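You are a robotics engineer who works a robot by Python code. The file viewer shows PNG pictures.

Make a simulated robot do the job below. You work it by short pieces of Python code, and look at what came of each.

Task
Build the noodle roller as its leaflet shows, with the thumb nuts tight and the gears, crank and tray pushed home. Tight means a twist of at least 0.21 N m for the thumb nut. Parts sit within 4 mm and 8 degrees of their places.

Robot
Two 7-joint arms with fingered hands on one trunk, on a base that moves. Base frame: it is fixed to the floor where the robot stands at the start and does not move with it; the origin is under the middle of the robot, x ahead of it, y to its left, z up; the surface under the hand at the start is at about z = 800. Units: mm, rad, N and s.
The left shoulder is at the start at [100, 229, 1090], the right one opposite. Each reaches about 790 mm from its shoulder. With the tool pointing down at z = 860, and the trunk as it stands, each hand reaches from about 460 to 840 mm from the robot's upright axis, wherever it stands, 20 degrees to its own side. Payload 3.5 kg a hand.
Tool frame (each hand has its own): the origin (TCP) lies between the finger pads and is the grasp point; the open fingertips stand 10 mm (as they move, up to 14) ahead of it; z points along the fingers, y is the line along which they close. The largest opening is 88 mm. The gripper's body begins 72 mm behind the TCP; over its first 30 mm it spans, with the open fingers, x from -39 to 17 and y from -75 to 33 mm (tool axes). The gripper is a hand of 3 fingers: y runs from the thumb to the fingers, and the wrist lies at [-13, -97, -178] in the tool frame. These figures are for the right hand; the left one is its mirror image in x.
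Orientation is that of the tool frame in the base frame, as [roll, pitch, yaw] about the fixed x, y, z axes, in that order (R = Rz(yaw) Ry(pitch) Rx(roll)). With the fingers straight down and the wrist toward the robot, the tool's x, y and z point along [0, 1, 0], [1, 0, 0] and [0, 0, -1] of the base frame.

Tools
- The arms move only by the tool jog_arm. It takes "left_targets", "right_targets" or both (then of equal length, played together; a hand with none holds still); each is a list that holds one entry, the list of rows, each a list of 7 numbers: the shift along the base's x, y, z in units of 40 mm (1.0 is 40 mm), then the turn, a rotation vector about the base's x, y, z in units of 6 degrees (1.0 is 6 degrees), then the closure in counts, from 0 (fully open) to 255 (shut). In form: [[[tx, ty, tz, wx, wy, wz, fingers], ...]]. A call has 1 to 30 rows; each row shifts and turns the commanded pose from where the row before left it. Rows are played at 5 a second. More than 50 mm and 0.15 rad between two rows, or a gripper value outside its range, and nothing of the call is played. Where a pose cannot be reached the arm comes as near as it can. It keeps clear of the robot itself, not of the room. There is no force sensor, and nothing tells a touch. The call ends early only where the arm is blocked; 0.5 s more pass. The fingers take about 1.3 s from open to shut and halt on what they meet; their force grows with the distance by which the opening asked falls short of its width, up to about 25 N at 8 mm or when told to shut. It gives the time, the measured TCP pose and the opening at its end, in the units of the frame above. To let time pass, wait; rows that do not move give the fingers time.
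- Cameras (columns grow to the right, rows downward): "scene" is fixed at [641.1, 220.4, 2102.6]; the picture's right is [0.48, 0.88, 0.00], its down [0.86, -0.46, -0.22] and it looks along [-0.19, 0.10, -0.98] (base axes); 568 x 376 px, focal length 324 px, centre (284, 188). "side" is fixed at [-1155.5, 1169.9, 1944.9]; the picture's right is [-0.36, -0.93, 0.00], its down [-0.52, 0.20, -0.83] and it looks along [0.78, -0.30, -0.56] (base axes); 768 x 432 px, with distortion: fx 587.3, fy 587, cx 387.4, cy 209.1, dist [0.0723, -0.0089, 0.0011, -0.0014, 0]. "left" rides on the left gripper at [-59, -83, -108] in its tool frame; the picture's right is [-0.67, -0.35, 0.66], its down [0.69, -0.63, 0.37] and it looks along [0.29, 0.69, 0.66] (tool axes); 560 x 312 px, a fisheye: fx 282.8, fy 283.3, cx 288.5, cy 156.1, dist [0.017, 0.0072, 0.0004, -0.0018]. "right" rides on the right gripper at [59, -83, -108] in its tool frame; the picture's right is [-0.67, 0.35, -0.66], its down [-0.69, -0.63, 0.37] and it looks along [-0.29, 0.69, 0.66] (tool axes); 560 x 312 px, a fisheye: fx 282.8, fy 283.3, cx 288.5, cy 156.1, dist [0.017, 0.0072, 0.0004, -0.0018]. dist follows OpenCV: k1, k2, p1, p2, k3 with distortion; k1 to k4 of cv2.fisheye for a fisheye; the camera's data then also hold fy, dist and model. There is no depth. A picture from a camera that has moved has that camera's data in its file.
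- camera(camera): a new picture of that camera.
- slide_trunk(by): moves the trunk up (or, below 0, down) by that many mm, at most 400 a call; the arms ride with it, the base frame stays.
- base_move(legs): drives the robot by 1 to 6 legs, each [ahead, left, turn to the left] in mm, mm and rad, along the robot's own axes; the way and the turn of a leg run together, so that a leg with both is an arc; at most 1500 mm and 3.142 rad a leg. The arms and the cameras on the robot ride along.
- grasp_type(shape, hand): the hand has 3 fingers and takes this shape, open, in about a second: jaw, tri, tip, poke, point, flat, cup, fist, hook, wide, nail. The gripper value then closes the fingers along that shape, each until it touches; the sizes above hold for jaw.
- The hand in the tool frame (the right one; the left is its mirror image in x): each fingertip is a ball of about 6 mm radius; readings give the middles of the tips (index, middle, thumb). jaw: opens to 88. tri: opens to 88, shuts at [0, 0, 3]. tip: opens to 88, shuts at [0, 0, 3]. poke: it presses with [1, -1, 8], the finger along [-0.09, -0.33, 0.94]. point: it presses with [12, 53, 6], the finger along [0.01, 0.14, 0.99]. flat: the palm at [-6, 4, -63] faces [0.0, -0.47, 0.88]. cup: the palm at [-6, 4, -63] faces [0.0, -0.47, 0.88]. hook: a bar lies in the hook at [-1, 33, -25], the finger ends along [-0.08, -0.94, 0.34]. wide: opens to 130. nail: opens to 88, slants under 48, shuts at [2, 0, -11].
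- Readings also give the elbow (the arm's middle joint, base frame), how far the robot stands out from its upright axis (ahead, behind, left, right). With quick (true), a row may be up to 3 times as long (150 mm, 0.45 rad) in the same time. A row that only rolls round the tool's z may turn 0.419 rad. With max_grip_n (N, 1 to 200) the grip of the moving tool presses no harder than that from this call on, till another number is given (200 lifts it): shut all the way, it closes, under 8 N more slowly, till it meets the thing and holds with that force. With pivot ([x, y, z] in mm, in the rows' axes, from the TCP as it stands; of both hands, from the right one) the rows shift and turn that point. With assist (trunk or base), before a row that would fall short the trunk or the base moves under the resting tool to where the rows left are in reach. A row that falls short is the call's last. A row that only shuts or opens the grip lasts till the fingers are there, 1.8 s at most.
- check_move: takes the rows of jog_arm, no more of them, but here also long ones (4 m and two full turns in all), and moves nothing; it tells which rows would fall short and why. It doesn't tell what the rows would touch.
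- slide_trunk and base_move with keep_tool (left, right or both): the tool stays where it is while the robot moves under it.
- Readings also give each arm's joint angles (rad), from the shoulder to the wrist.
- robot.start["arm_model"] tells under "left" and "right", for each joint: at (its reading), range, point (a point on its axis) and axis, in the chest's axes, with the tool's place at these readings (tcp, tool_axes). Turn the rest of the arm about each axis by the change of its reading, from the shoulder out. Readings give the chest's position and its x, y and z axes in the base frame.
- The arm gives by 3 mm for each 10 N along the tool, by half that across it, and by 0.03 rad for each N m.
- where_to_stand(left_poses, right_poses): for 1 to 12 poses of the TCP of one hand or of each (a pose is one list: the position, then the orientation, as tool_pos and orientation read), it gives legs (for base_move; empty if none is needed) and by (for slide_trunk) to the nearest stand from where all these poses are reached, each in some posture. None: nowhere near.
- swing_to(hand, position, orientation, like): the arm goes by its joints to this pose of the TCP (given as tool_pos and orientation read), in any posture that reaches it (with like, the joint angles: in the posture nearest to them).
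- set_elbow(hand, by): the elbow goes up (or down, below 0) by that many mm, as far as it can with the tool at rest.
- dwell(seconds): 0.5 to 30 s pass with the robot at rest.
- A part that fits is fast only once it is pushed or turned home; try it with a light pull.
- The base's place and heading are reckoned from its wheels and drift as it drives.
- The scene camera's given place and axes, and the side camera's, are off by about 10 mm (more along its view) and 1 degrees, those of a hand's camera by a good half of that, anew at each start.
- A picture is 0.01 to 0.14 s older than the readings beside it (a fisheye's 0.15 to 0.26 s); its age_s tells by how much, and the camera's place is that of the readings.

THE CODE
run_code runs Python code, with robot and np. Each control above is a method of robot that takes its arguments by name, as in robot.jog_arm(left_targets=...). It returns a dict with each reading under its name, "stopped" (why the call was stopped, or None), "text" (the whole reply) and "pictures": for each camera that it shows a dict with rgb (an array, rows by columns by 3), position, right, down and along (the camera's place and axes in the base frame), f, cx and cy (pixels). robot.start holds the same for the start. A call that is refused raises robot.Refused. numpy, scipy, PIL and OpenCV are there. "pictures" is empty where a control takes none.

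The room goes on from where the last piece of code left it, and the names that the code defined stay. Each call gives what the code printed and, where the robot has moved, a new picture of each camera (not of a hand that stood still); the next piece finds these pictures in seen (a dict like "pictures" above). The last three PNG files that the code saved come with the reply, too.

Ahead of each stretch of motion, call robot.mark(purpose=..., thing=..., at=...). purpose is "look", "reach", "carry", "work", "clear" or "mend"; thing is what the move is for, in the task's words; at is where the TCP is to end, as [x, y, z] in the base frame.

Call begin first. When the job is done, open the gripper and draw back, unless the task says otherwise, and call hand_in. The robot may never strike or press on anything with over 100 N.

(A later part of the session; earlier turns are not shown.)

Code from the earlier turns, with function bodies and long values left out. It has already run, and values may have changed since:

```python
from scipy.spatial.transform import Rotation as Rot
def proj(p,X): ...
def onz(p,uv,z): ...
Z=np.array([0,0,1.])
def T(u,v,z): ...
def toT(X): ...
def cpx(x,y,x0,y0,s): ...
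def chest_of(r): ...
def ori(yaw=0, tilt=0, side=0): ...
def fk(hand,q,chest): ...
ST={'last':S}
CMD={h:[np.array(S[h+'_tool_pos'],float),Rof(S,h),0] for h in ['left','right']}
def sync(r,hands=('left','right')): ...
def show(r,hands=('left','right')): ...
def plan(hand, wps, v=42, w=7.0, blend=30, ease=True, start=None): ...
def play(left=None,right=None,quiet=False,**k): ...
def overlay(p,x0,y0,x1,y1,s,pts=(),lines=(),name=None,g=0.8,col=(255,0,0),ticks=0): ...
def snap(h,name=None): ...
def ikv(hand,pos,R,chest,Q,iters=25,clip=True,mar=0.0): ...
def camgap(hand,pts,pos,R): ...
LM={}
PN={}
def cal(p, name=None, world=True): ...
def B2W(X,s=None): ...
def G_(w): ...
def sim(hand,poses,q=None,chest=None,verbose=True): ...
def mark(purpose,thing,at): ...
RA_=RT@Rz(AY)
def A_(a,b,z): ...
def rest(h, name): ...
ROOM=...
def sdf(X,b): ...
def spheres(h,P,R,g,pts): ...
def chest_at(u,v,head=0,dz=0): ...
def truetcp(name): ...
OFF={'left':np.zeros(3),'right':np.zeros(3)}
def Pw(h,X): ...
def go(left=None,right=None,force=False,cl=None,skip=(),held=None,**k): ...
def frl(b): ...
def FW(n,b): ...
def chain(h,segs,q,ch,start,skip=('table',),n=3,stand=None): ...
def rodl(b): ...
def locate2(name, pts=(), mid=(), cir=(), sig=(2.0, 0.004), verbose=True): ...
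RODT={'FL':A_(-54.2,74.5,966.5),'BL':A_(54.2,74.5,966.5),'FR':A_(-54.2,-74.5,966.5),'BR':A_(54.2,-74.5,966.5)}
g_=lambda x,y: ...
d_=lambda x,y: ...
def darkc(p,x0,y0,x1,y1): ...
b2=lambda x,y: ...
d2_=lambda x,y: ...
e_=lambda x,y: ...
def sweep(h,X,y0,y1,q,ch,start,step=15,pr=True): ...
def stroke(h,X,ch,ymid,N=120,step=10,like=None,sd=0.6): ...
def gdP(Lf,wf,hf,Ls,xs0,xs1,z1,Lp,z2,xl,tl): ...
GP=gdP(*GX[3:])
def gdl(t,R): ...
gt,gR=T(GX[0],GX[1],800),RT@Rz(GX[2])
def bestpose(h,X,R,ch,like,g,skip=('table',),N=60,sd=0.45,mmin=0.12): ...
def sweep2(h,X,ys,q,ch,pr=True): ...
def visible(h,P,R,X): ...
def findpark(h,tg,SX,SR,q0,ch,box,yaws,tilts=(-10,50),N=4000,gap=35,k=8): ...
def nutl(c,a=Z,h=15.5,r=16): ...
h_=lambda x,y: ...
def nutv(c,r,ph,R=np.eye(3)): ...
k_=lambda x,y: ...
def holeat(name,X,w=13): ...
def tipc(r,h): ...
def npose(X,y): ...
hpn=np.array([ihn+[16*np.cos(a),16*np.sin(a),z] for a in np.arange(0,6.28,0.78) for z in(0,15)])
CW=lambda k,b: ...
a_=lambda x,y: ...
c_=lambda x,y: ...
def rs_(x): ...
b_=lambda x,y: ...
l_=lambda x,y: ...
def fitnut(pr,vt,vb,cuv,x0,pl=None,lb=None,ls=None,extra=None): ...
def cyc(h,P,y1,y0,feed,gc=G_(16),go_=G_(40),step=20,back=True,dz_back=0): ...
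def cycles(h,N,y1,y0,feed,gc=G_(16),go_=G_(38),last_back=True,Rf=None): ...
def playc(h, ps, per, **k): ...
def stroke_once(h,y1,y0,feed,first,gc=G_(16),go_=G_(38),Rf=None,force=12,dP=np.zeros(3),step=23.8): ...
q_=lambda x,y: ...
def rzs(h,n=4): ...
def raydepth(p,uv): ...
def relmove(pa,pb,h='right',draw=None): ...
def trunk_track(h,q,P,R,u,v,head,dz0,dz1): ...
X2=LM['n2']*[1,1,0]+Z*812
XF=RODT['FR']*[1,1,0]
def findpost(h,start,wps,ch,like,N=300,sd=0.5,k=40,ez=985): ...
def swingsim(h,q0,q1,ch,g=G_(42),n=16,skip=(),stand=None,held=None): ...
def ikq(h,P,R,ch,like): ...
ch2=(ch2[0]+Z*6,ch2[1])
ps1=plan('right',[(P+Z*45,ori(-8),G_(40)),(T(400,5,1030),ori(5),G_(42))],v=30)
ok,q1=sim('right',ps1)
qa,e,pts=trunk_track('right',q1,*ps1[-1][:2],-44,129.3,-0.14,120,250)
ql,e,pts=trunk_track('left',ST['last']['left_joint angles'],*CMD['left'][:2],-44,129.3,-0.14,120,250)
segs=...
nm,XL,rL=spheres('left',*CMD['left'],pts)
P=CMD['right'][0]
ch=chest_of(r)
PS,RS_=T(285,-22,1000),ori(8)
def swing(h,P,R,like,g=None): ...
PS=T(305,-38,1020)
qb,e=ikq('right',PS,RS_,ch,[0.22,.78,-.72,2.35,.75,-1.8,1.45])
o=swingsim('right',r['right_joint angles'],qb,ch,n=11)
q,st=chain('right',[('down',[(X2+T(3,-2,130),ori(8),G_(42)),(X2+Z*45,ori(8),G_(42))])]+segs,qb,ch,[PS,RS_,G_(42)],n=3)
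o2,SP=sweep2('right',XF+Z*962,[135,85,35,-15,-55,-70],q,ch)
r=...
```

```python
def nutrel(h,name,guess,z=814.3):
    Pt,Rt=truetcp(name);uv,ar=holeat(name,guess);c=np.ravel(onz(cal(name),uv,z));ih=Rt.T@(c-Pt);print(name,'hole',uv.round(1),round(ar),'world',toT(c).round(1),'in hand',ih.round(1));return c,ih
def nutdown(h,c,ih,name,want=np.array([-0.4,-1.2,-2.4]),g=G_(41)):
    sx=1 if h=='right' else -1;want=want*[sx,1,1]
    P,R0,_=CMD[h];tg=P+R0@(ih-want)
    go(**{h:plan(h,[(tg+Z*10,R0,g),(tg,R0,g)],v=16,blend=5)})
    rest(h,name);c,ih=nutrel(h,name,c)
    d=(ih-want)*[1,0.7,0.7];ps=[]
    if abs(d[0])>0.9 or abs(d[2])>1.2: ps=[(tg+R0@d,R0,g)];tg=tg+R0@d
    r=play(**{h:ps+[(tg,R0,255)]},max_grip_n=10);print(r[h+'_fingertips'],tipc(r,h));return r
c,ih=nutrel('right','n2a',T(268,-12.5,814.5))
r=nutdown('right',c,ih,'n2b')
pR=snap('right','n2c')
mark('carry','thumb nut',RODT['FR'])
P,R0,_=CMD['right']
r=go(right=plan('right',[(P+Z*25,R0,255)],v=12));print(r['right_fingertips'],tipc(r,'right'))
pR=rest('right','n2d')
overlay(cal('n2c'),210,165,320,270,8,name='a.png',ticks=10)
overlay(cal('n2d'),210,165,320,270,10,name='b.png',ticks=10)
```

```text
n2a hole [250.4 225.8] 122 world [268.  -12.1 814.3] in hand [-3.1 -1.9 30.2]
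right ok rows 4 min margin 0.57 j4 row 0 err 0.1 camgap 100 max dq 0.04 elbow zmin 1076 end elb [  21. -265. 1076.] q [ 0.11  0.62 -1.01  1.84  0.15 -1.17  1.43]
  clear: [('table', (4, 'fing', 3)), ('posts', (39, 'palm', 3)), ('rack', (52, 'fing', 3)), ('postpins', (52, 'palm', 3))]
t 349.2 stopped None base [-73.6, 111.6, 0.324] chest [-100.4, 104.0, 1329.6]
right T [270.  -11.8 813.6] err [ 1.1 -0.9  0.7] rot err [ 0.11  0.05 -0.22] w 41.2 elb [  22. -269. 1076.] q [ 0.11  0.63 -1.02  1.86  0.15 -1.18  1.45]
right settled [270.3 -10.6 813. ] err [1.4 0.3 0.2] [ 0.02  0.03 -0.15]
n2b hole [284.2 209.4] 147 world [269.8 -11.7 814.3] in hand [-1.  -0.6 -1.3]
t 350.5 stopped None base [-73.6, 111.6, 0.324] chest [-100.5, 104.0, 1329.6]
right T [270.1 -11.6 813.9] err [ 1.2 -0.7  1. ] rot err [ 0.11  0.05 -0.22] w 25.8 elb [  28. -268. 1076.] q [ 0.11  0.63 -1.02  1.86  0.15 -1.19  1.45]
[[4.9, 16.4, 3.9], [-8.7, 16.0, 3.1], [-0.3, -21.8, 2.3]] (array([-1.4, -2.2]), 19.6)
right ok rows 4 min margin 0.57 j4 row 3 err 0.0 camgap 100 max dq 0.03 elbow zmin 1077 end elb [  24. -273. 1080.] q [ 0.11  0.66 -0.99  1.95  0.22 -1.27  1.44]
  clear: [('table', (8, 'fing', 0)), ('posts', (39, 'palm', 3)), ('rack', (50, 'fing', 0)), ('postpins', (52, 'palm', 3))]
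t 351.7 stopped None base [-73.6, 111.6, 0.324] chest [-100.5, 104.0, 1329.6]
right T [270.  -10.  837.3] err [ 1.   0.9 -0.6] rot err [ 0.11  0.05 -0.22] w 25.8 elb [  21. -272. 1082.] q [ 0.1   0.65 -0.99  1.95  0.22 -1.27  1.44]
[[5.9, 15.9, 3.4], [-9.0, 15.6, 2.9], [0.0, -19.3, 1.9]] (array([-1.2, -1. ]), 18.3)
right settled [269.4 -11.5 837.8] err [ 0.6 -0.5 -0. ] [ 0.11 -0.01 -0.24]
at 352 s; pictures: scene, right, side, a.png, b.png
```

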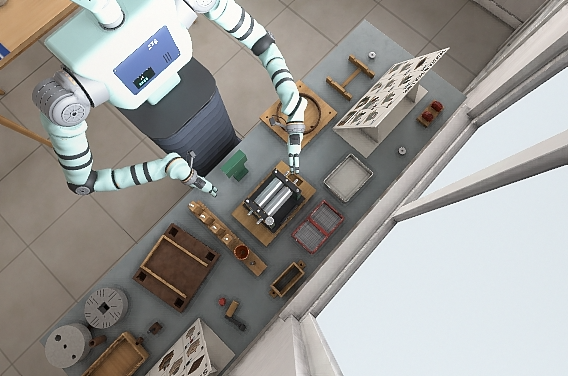

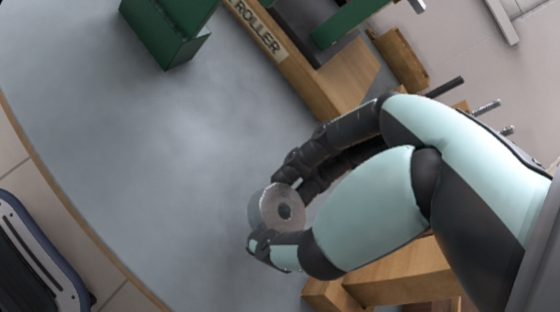

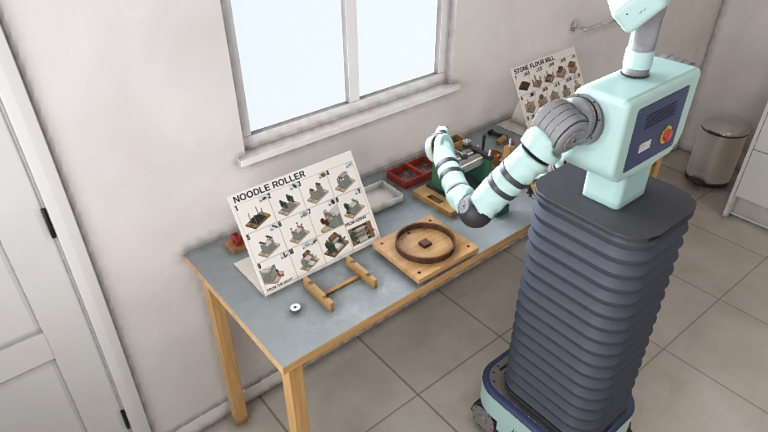

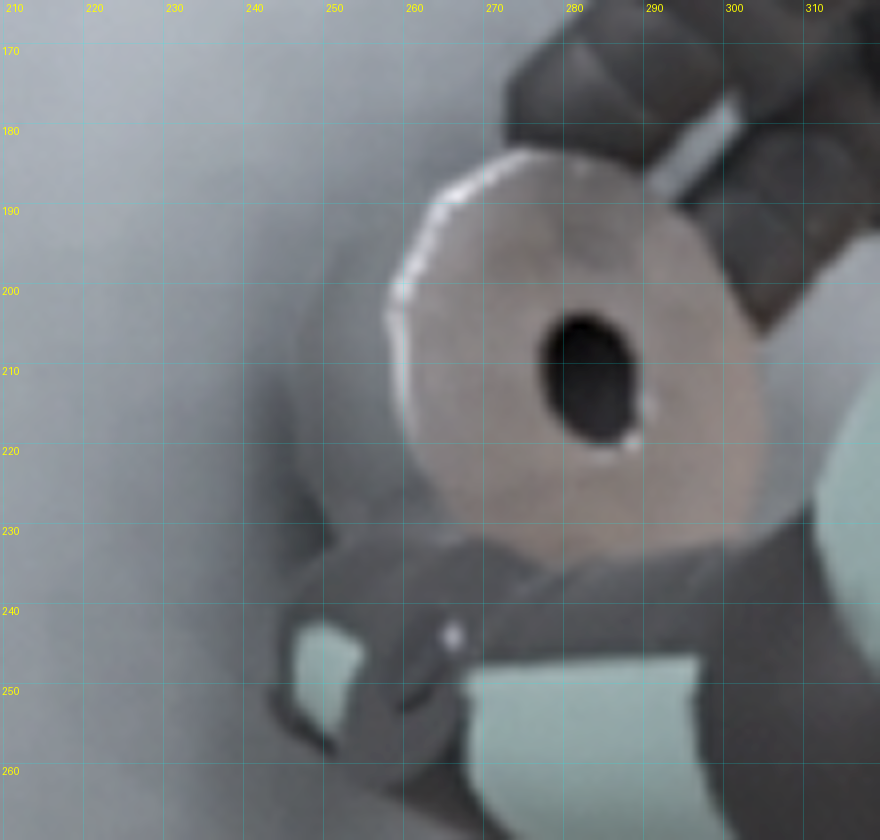

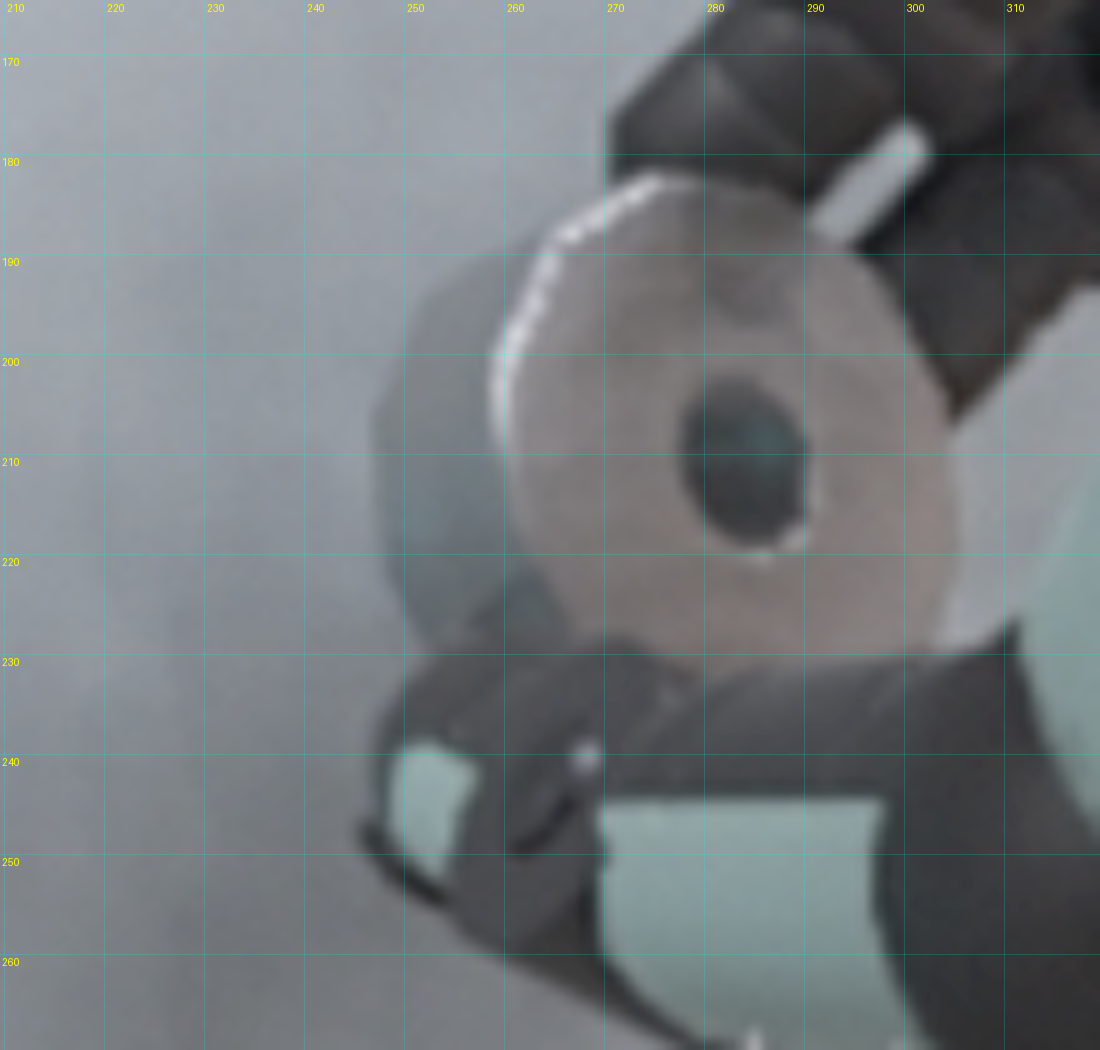

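```python
ihn=np.array([-1.1,-1.1,-1.4]);OFF['right']=T(1.0,-0.5,-1.5)
tp,tR=npose(RODT['FR']+Z*26,135)
P,R0,_=CMD['right']
w=[(P+Z*50,R0,255),(T(325,-8,990),ori(22),255),(T(390,20,1020),ori(75),255),(tp+T(-8,-5,20),ori(125),255),(tp,tR,255)]
ps=plan('right',w,v=32,w=8,blend=28);go(right=ps,cl=8,held=hpn)
pR=rest('right','n2e');pL=snap('left','n2eL');r=ST['last'];print(r['right_fingertips'],tipc(r,'right'))
overlay(cal('n2e'),210,165,320,270,10,name='a.png',ticks=10,g=0.75)
overlay(cal('n2e'),0,0,560,312,2,name='b.png',ticks=20,g=0.7,pts=RODT)
overlay(cal('n2eL'),400,10,560,230,5,name='c.png',ticks=10)
```

```text
right ok rows 21 min margin 0.29 j4 row 4 err 0.0 camgap 75 max dq 0.21 elbow zmin 1081 end elb [ 267. -145. 1220.] q [ 1.09  0.38 -0.98  0.85  2.36 -1.92 -1.18]
  clear: [('rod-54-74', (16, 'held', 20)), ('capR', (34, 'held', 20)), ('pinR', (41, 'held', 20)), ('table', (42, 'held', 0))]
t 356.4 stopped None base [-73.6, 111.6, 0.324] chest [-98.2, 105.6, 1330.8]
right T [438.1  54.2 993.7] err [0.6 2.1 1.1] rot err [ 0.19  0.11 -0.01] w 23.5 elb [ 265. -151. 1219.] q [ 1.09  0.4  -0.98  0.89  2.36 -1.92 -1.16]
right settled [437.7  53.7 994.3] err [0.2 1.8 1.7] [0.13 0.18 0.01]
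[[4.1, 16.0, 3.9], [-8.9, 15.9, 2.7], [0.0, -19.3, 1.9]] (array([-2.3, -1.1]), 18.3)
at 356 s; pictures: scene, right, side, a.png, b.png, c.png
```

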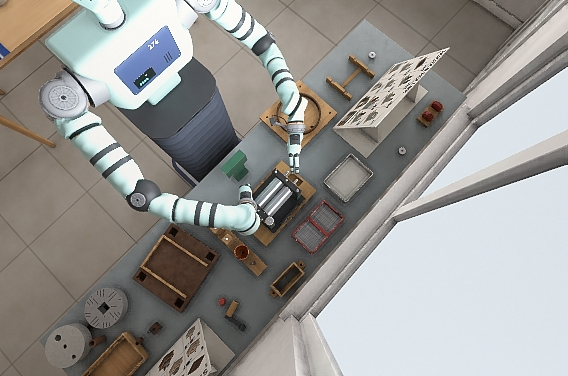

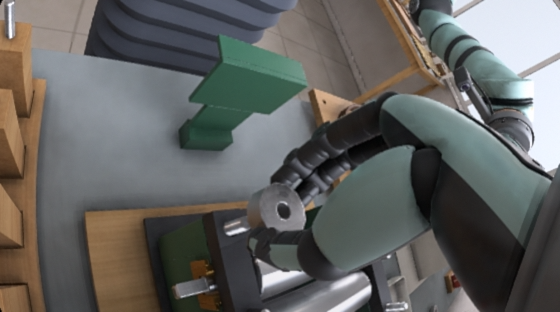

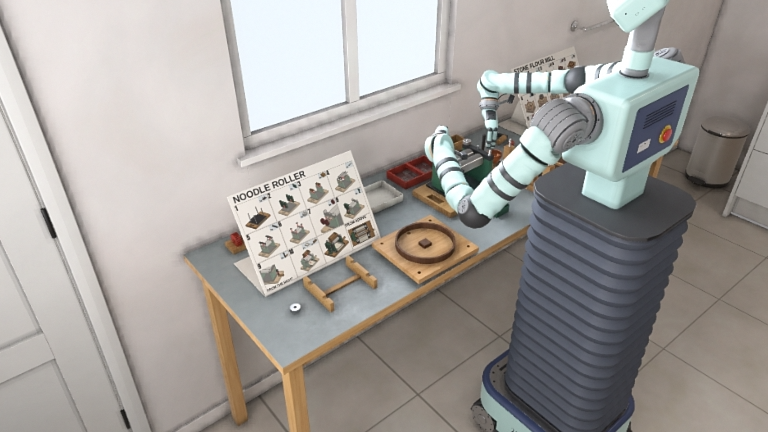

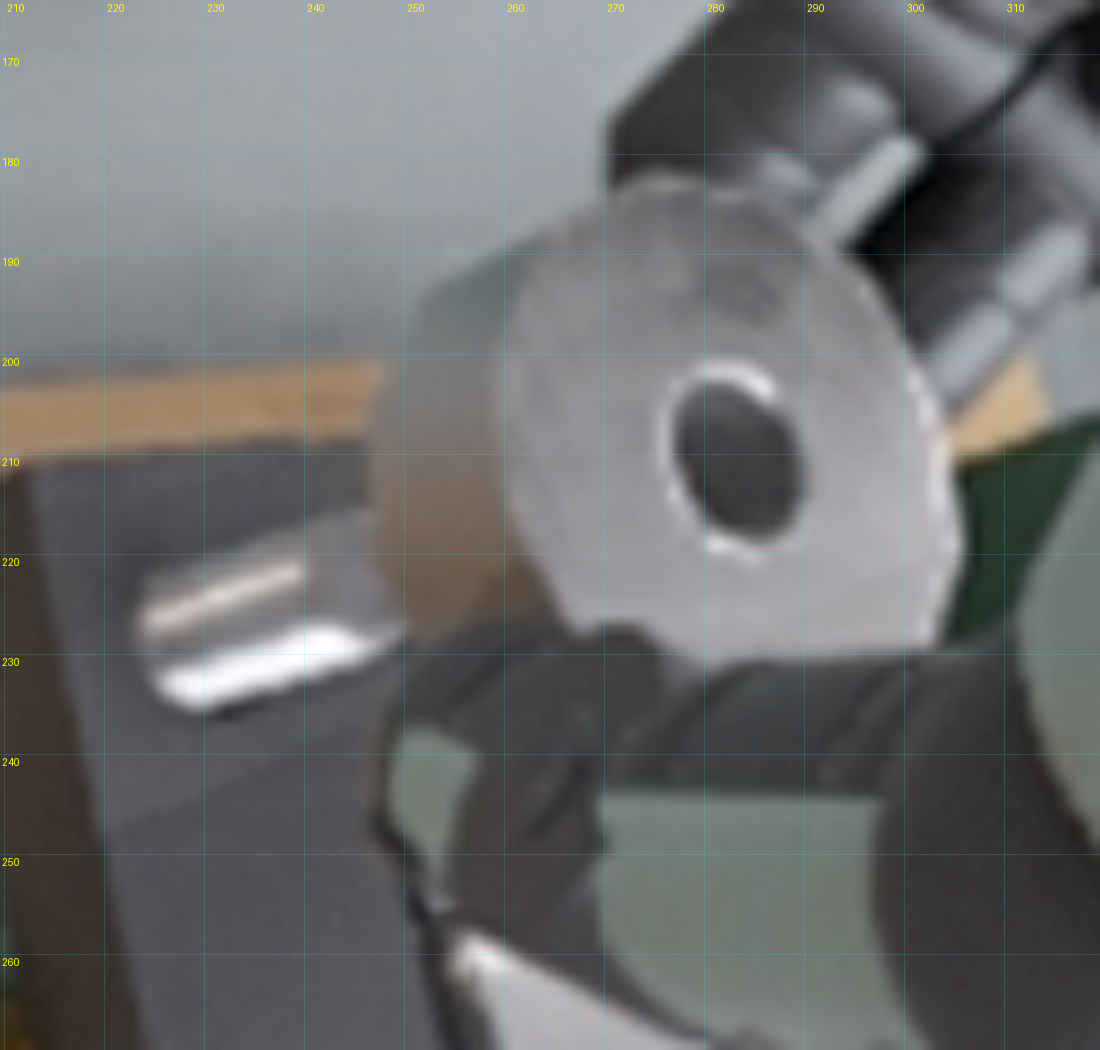

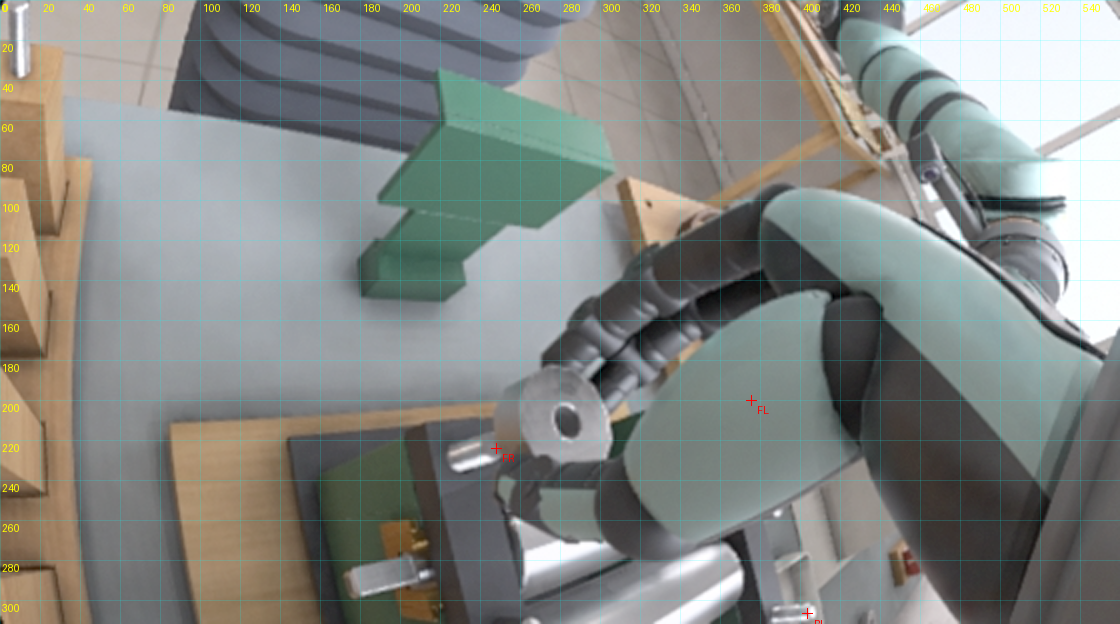

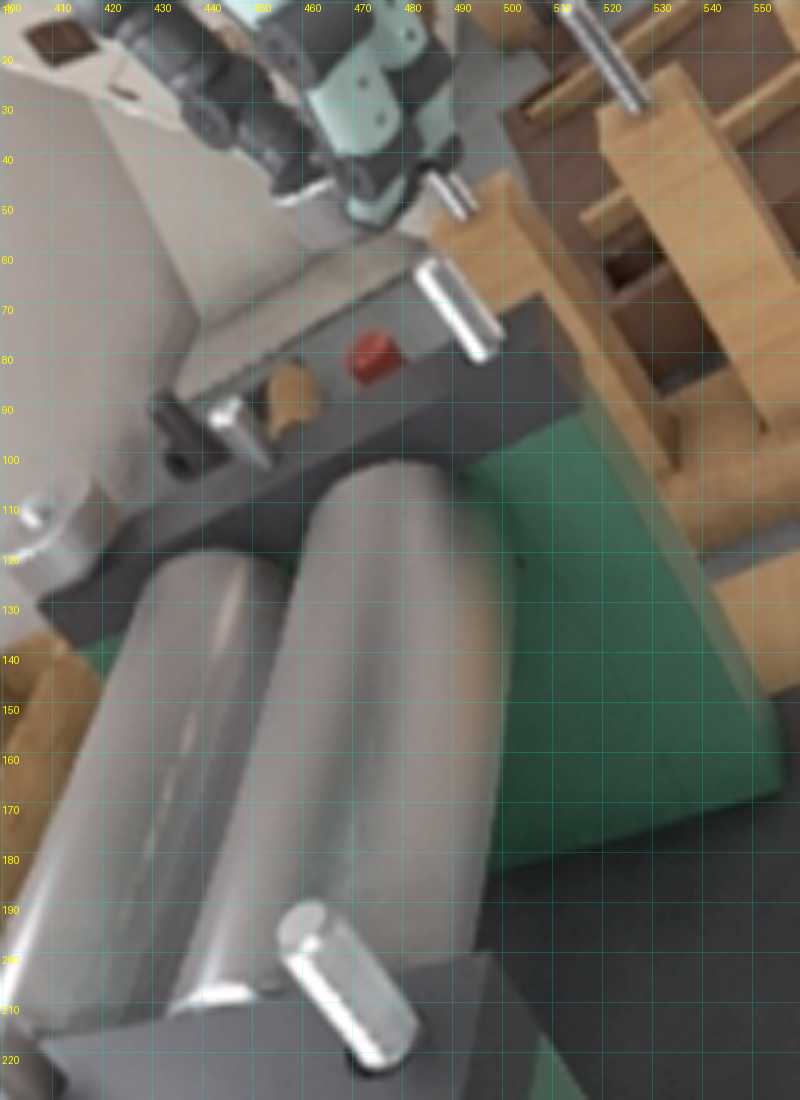

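```python
GW=lambda k:gt+gR@GP[k]
b_=lambda x,y:np.array(cpx(x,y,0,0,2));c_=lambda x,y:np.array(cpx(x,y,400,10,5))
rF=A_(-54.2,-74.5,955)
locate2('n2e',pts=[(A_(-84,-94.6,832),b_(288,437),.7),(A_(-95,-150,825.5),b_(170,424),.6),(RODT['BL'],b_(809,613),.4),(GW('ptBR'),b_(444,121),.3),(GW('ptBL'),b_(615,172),.3),(GW('pbBR'),b_(377,202),.3),(GW('fbBR'),b_(361,297),.3),(GW('fbBL'),b_(445,302),.3),(CW('FR',-74.5),a_(27,465),.4)],
   mid=[(a_(160,570),a_(205,712),rF,Z),(a_(340,515),a_(385,645),rF,Z)],cir=[([a_(138,625),a_(160,688)],A_(-54.2,-74.5,946),Z,4)])
locate2('n2eL',pts=[(RODT['FR'],c_(430,270),1),(RODT['BR'],c_(30,508),.7),(RODT['FL'],c_(301,926),1),(CW('BL',-74.5),c_(36,603),.5),(CW('FR',-74.5),c_(540,291),.4),(FW('bFR',-74.5),c_(785,790),.5),(CW('FR',74.5),c_(490,952),.4)])
pr,pl=cal('n2e'),cal('n2eL')
vt={0:a_(655,172),2:a_(860,262),3:a_(932,385),4:a_(965,535),9:a_(508,510),10:a_(492,365),11:a_(540,235)};vb={11:a_(425,295),10:a_(368,415),9:a_(378,565)}
t,Rn_=fitnut(pr,vt,vb,a_(739,463),[440,52,993,186,0,0],pl,[c_(310,243),c_(340,243)],[c_(275,203),c_(300,235)])
Pt,Rt=truetcp('n2e');print(Rt.T@(t-Pt))
overlay(pr,210,165,320,270,8,lines=nutl(t,Rn_[:,2],11,15)+rodl(-74.5),name='a.png',g=0.7)
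overlay(pl,435,20,515,100,11,lines=nutl(t,Rn_[:,2],11,15)+rodl(-74.5),name='b.png')
```

```text
locate n2e [ 0.6  1.4 -1.7] [-0.01  0.12 -0.03] [ 0.5  0.1 -0.1 -0.4  0.1  0.  -0.1  0.2 -0.1 -0.  -0.3  0.3 -0.3  0.  -0.5 -0.  -0.4  0.   0.1  0.   0.1  0.2]
locate n2eL [-1.2  2.1 -0.9] [ 0.07 -0.04 -0.23] [-0.4 -0.5 -0.  -0.3  0.1  0.1  0.3  1.2  0.2  0.7 -0.2  0.2  0.1 -0.1]
[440.12  53.67 994.98 187.35   0.24   0.83] 0.66 A [-54.07 -72.26 994.98]
[-0.13934314 -2.20770805 -2.49839015]
at 356 s; pictures: a.png, b.png
```

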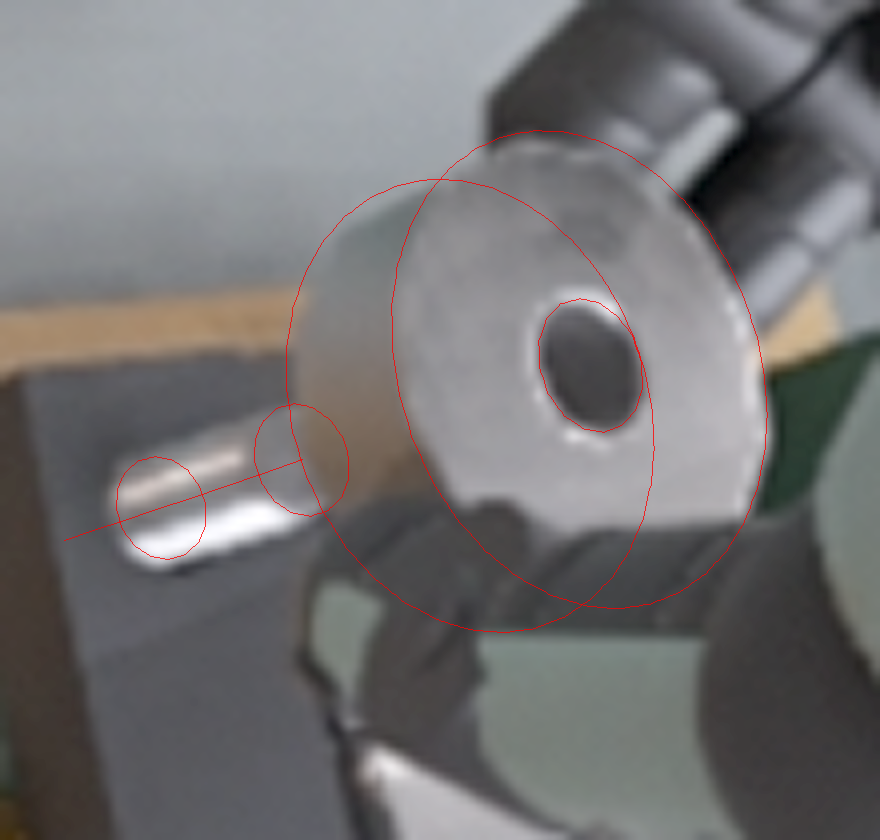

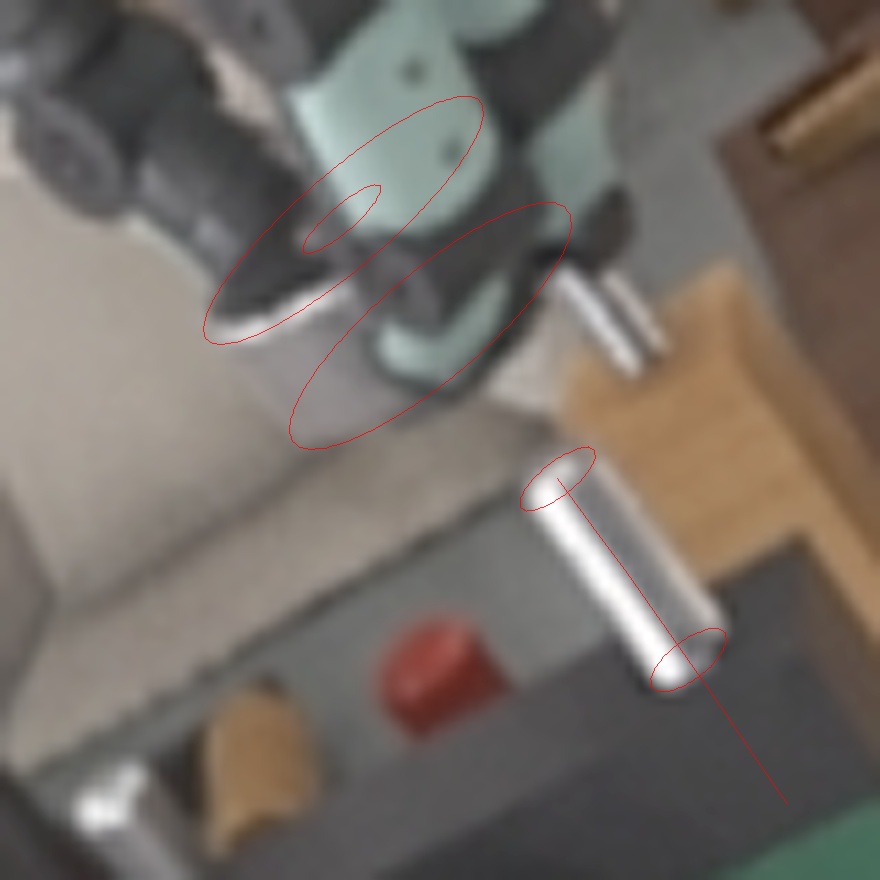

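```python
P,R0,_=CMD['right']
p1=P+RA_@np.array([-0.1,-2.2,983-t[2]])
go(right=plan('right',[(p1+Z*3,R0,255),(p1,R0,255)],v=6,ease=False,blend=0))
pR=rest('right','n2f');pL=snap('left','n2fL');PN['n2fL']=PN['n2eL']
overlay(cal('n2f'),210,165,320,270,10,name='a.png',ticks=10,g=0.75)
overlay(cal('n2f'),0,0,560,312,2,name='b.png',ticks=20,g=0.7)
overlay(cal('n2fL'),435,20,515,100,11,lines=nutl(RODT['FR']+Z*16.5,Z,11,15)+rodl(-74.5),name='c.png')
```

```text
right ok rows 3 min margin 0.51 j5 row 0 err 0.0 camgap 78 max dq 0.02 elbow zmin 1215 end elb [ 267. -144. 1215.] q [ 1.07  0.38 -0.98  0.84  2.34 -1.91 -1.21]
  clear: [('rod-54-74', (5, 'thumb', 2)), ('capR', (26, 'fing', 2)), ('rollF', (38, 'fing', 2)), ('frameR', (40, 'fing', 2))]
t 357.4 stopped None base [-73.6, 111.6, 0.324] chest [-98.2, 105.3, 1330.8]
right T [437.5  49.3 981.9] err [ 0.1 -0.5  1.3] rot err [ 0.11  0.02 -0.12] w 23.1 elb [ 268. -144. 1216.] q [ 1.07  0.39 -0.98  0.86  2.34 -1.9  -1.19]
right settled [437.2  49.4 981.7] err [-0.2 -0.3  1.1] [ 0.1   0.05 -0.22]
at 357 s; pictures: scene, right, side, a.png, b.png, c.png
```

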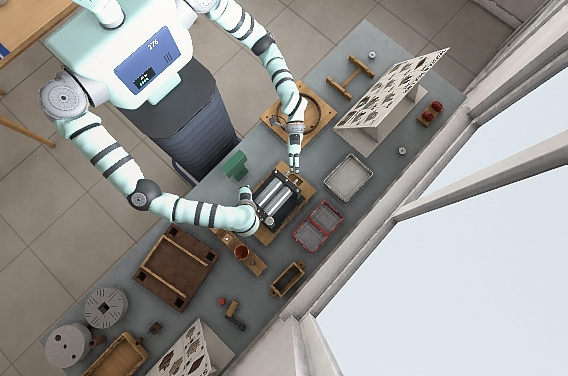

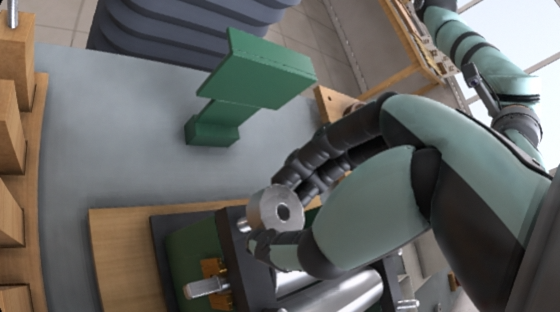

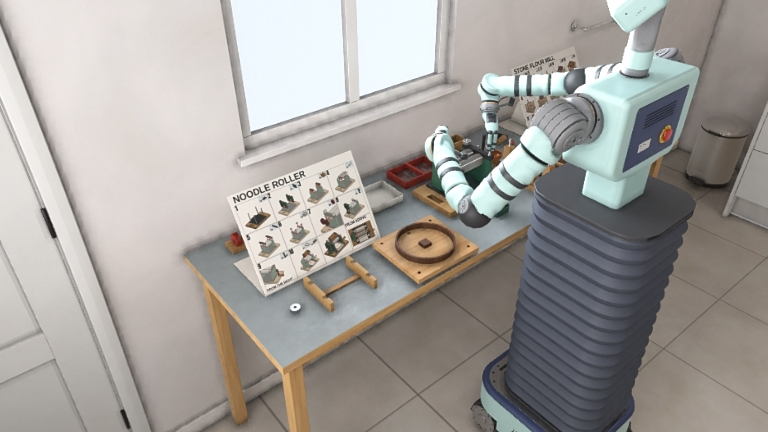

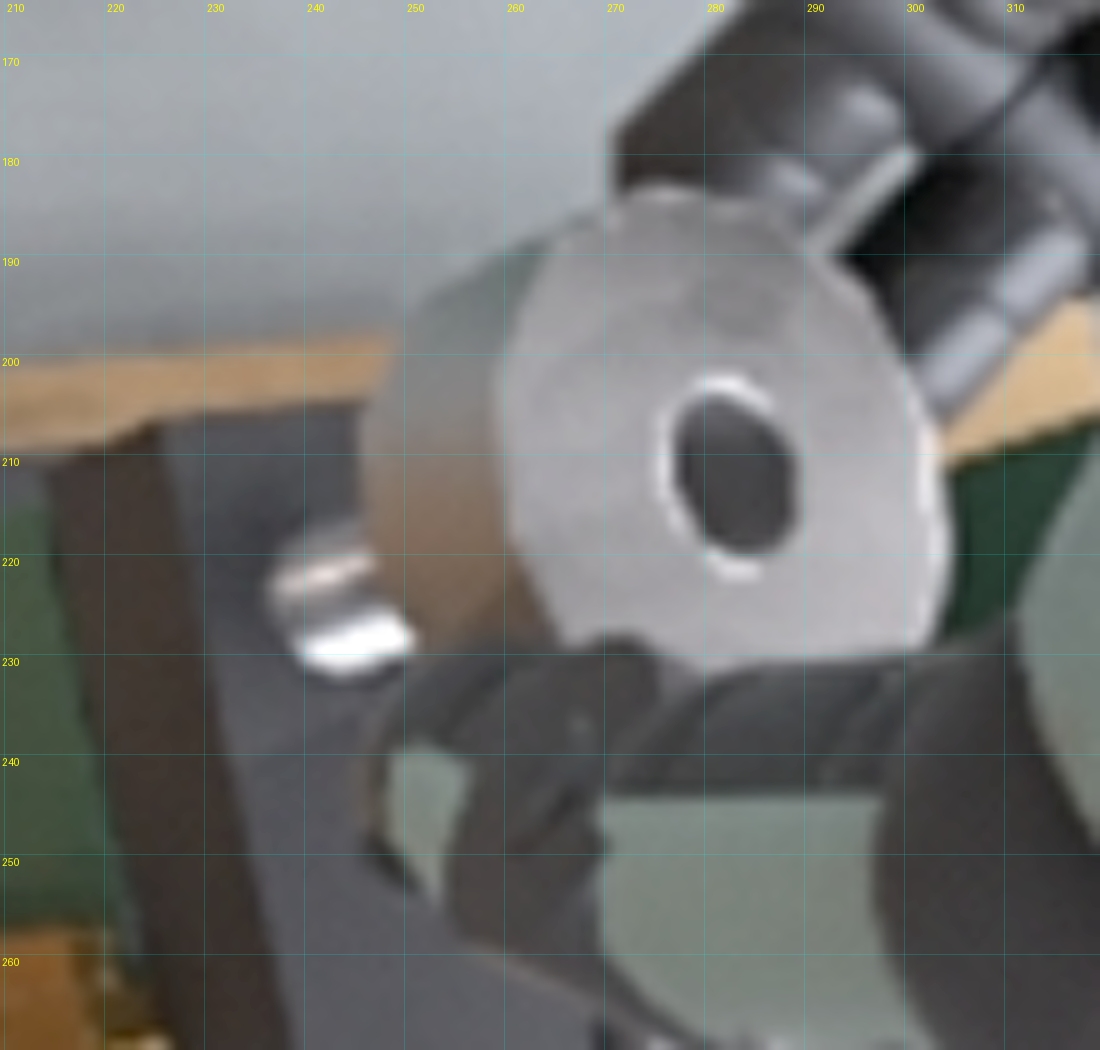

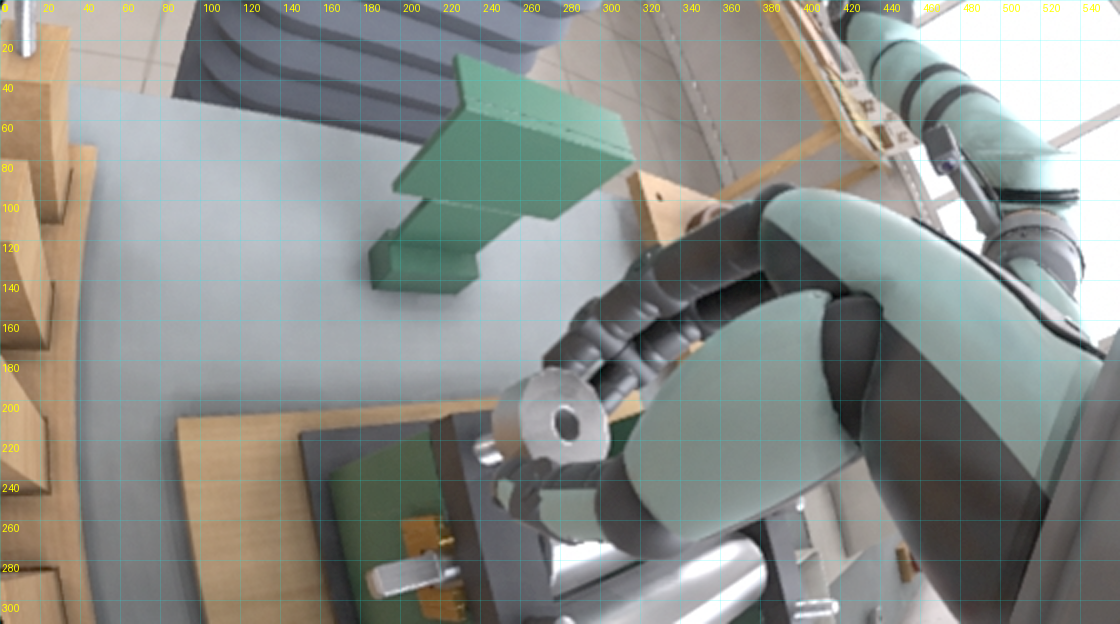

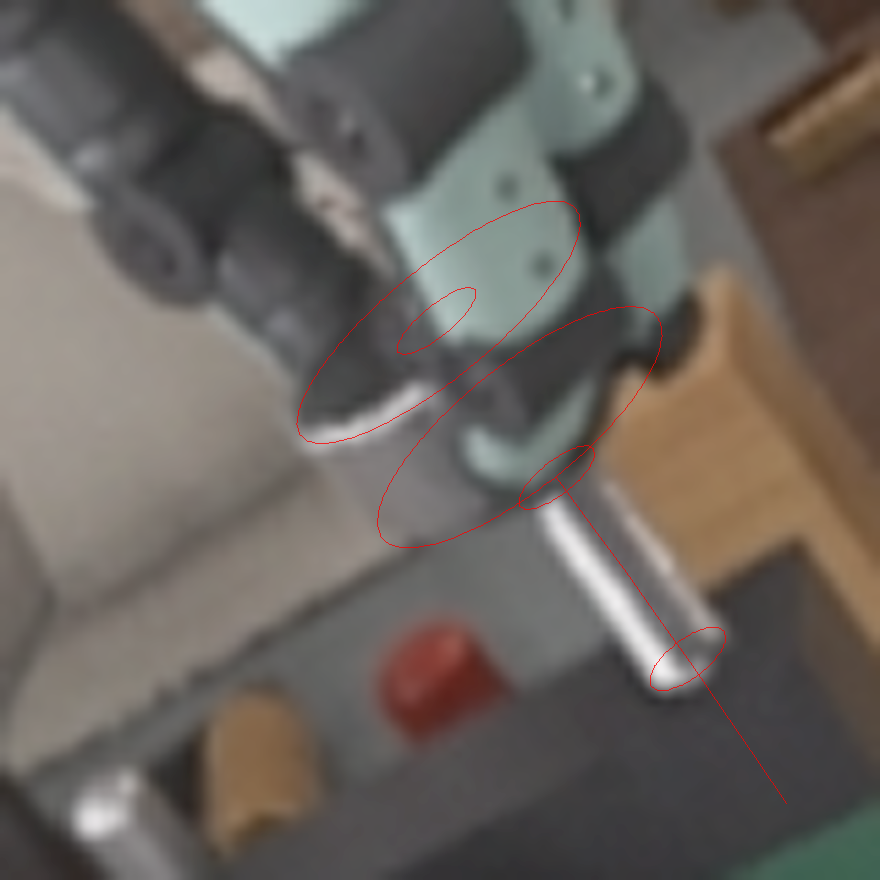

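```python
l_=lambda x,y:np.array(cpx(x,y,435,20,11))
locate2('n2f',pts=[(A_(-84,-94.6,832),b_(299,433),.7),(A_(-95,-150,825.5),b_(177,419),.6),(RODT['BL'],b_(833,608),.4),(GW('ptBR'),b_(463,103),.3),(GW('ptBL'),b_(635,159),.3),(GW('pbBR'),b_(392,190),.3),(GW('fbBR'),b_(372,289),.3),(GW('fbBL'),b_(458,295),.3),(CW('FR',-74.5),a_(162,420),.4)],
   mid=[(a_(300,537),a_(345,678),rF,Z)],cir=[([a_(270,595),a_(298,655)],A_(-54.2,-74.5,946),Z,4)])
locate2('n2fL',pts=[(RODT['BR'],l_(0,0)*0+proj(cal('n2eL'),RODT['BR'])[0]+[0,0.3],.7),(RODT['FL'],proj(cal('n2eL'),RODT['FL'])[0]+[0,0.3],1),(RODT['FR'],proj(cal('n2eL'),RODT['FR'])[0]+[0,0.3],1)],verbose=False)
pr,pl=cal('n2f'),cal('n2fL')
vt={0:a_(655,183),2:a_(862,280),3:a_(925,405),4:a_(955,548),9:a_(508,520),10:a_(492,378),11:a_(540,245)};vb={11:a_(420,300),10:a_(358,425),9:a_(370,575)}
t,Rn_=fitnut(pr,vt,vb,a_(736,476),[440,52,983,186,0,0],pl,[l_(392,545),l_(440,540)],[l_(305,445),l_(372,525)])
Pt,Rt=truetcp('n2f');print(Rt.T@(t-Pt))
```

```text
locate n2f [ 0.7  3.5 -1. ] [ 0.02  0.12 -0.03] [ 0.6 -0.1 -0.3 -0.3  0.2  0.   0.1  0.4 -0.3  0.2 -0.4  0.3 -0.4  0.  -0.6 -0.1 -0.6  0.2 -0.   0.3  0. ]
[440.34  50.98 983.02 186.42  -1.07   0.6 ] 0.57 A [-53.88 -74.95 983.02]
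[-0.3515491  -2.93957659 -2.46515053]
at 357 s; pictures: none, as the robot has not moved
```

```python
P,R0,_=CMD['right']
p1=P+RA_@np.array([-0.2,0.6,0])
r=go(right=[(p1-Z*z,R0,255) for z in(1,3,5.5,8.5,11.5,14.5,17)]);print(r['right_fingertips'])
pR=rest('right','n2g');pL=snap('left','n2gL');PN['n2gL']=PN['n2eL']
overlay(cal('n2g'),210,165,320,270,10,name='a.png',ticks=10,g=0.75)
overlay(cal('n2gL'),435,20,515,100,11,lines=nutl(RODT['FR'],Z,11,15)+rodl(-74.5),name='c.png')
```

```text
right ok rows 7 min margin 0.53 j5 row 0 err 0.0 camgap 79 max dq 0.02 elbow zmin 1208 end elb [ 265. -135. 1208.] q [ 1.06  0.34 -0.98  0.78  2.31 -1.89 -1.26]
  clear: [('rod-54-74', (-5, 'thumb', 4)), ('capR', (9, 'fing', 6)), ('frameR', (23, 'fing', 6)), ('rollF', (23, 'fing', 6))]
t 359.2 stopped None base [-73.6, 111.6, 0.324] chest [-99.6, 104.0, 1331.0]
right T [437.  51. 965.] err [-0.2  0.5  1.4] rot err [ 0.11  0.02 -0.12] w 23.8 elb [ 262. -140. 1209.] q [ 1.06  0.35 -0.98  0.8   2.31 -1.89 -1.24]
[[5.5, 16.1, 3.0], [-9.2, 14.8, 2.6], [1.6, -21.2, 2.5]]
right settled [437.1  50.8 966.6] err [-0.1  0.5  3. ] [ 0.2   0.12 -0.2 ]
at 359 s; pictures: scene, right, side, a.png, c.png
```

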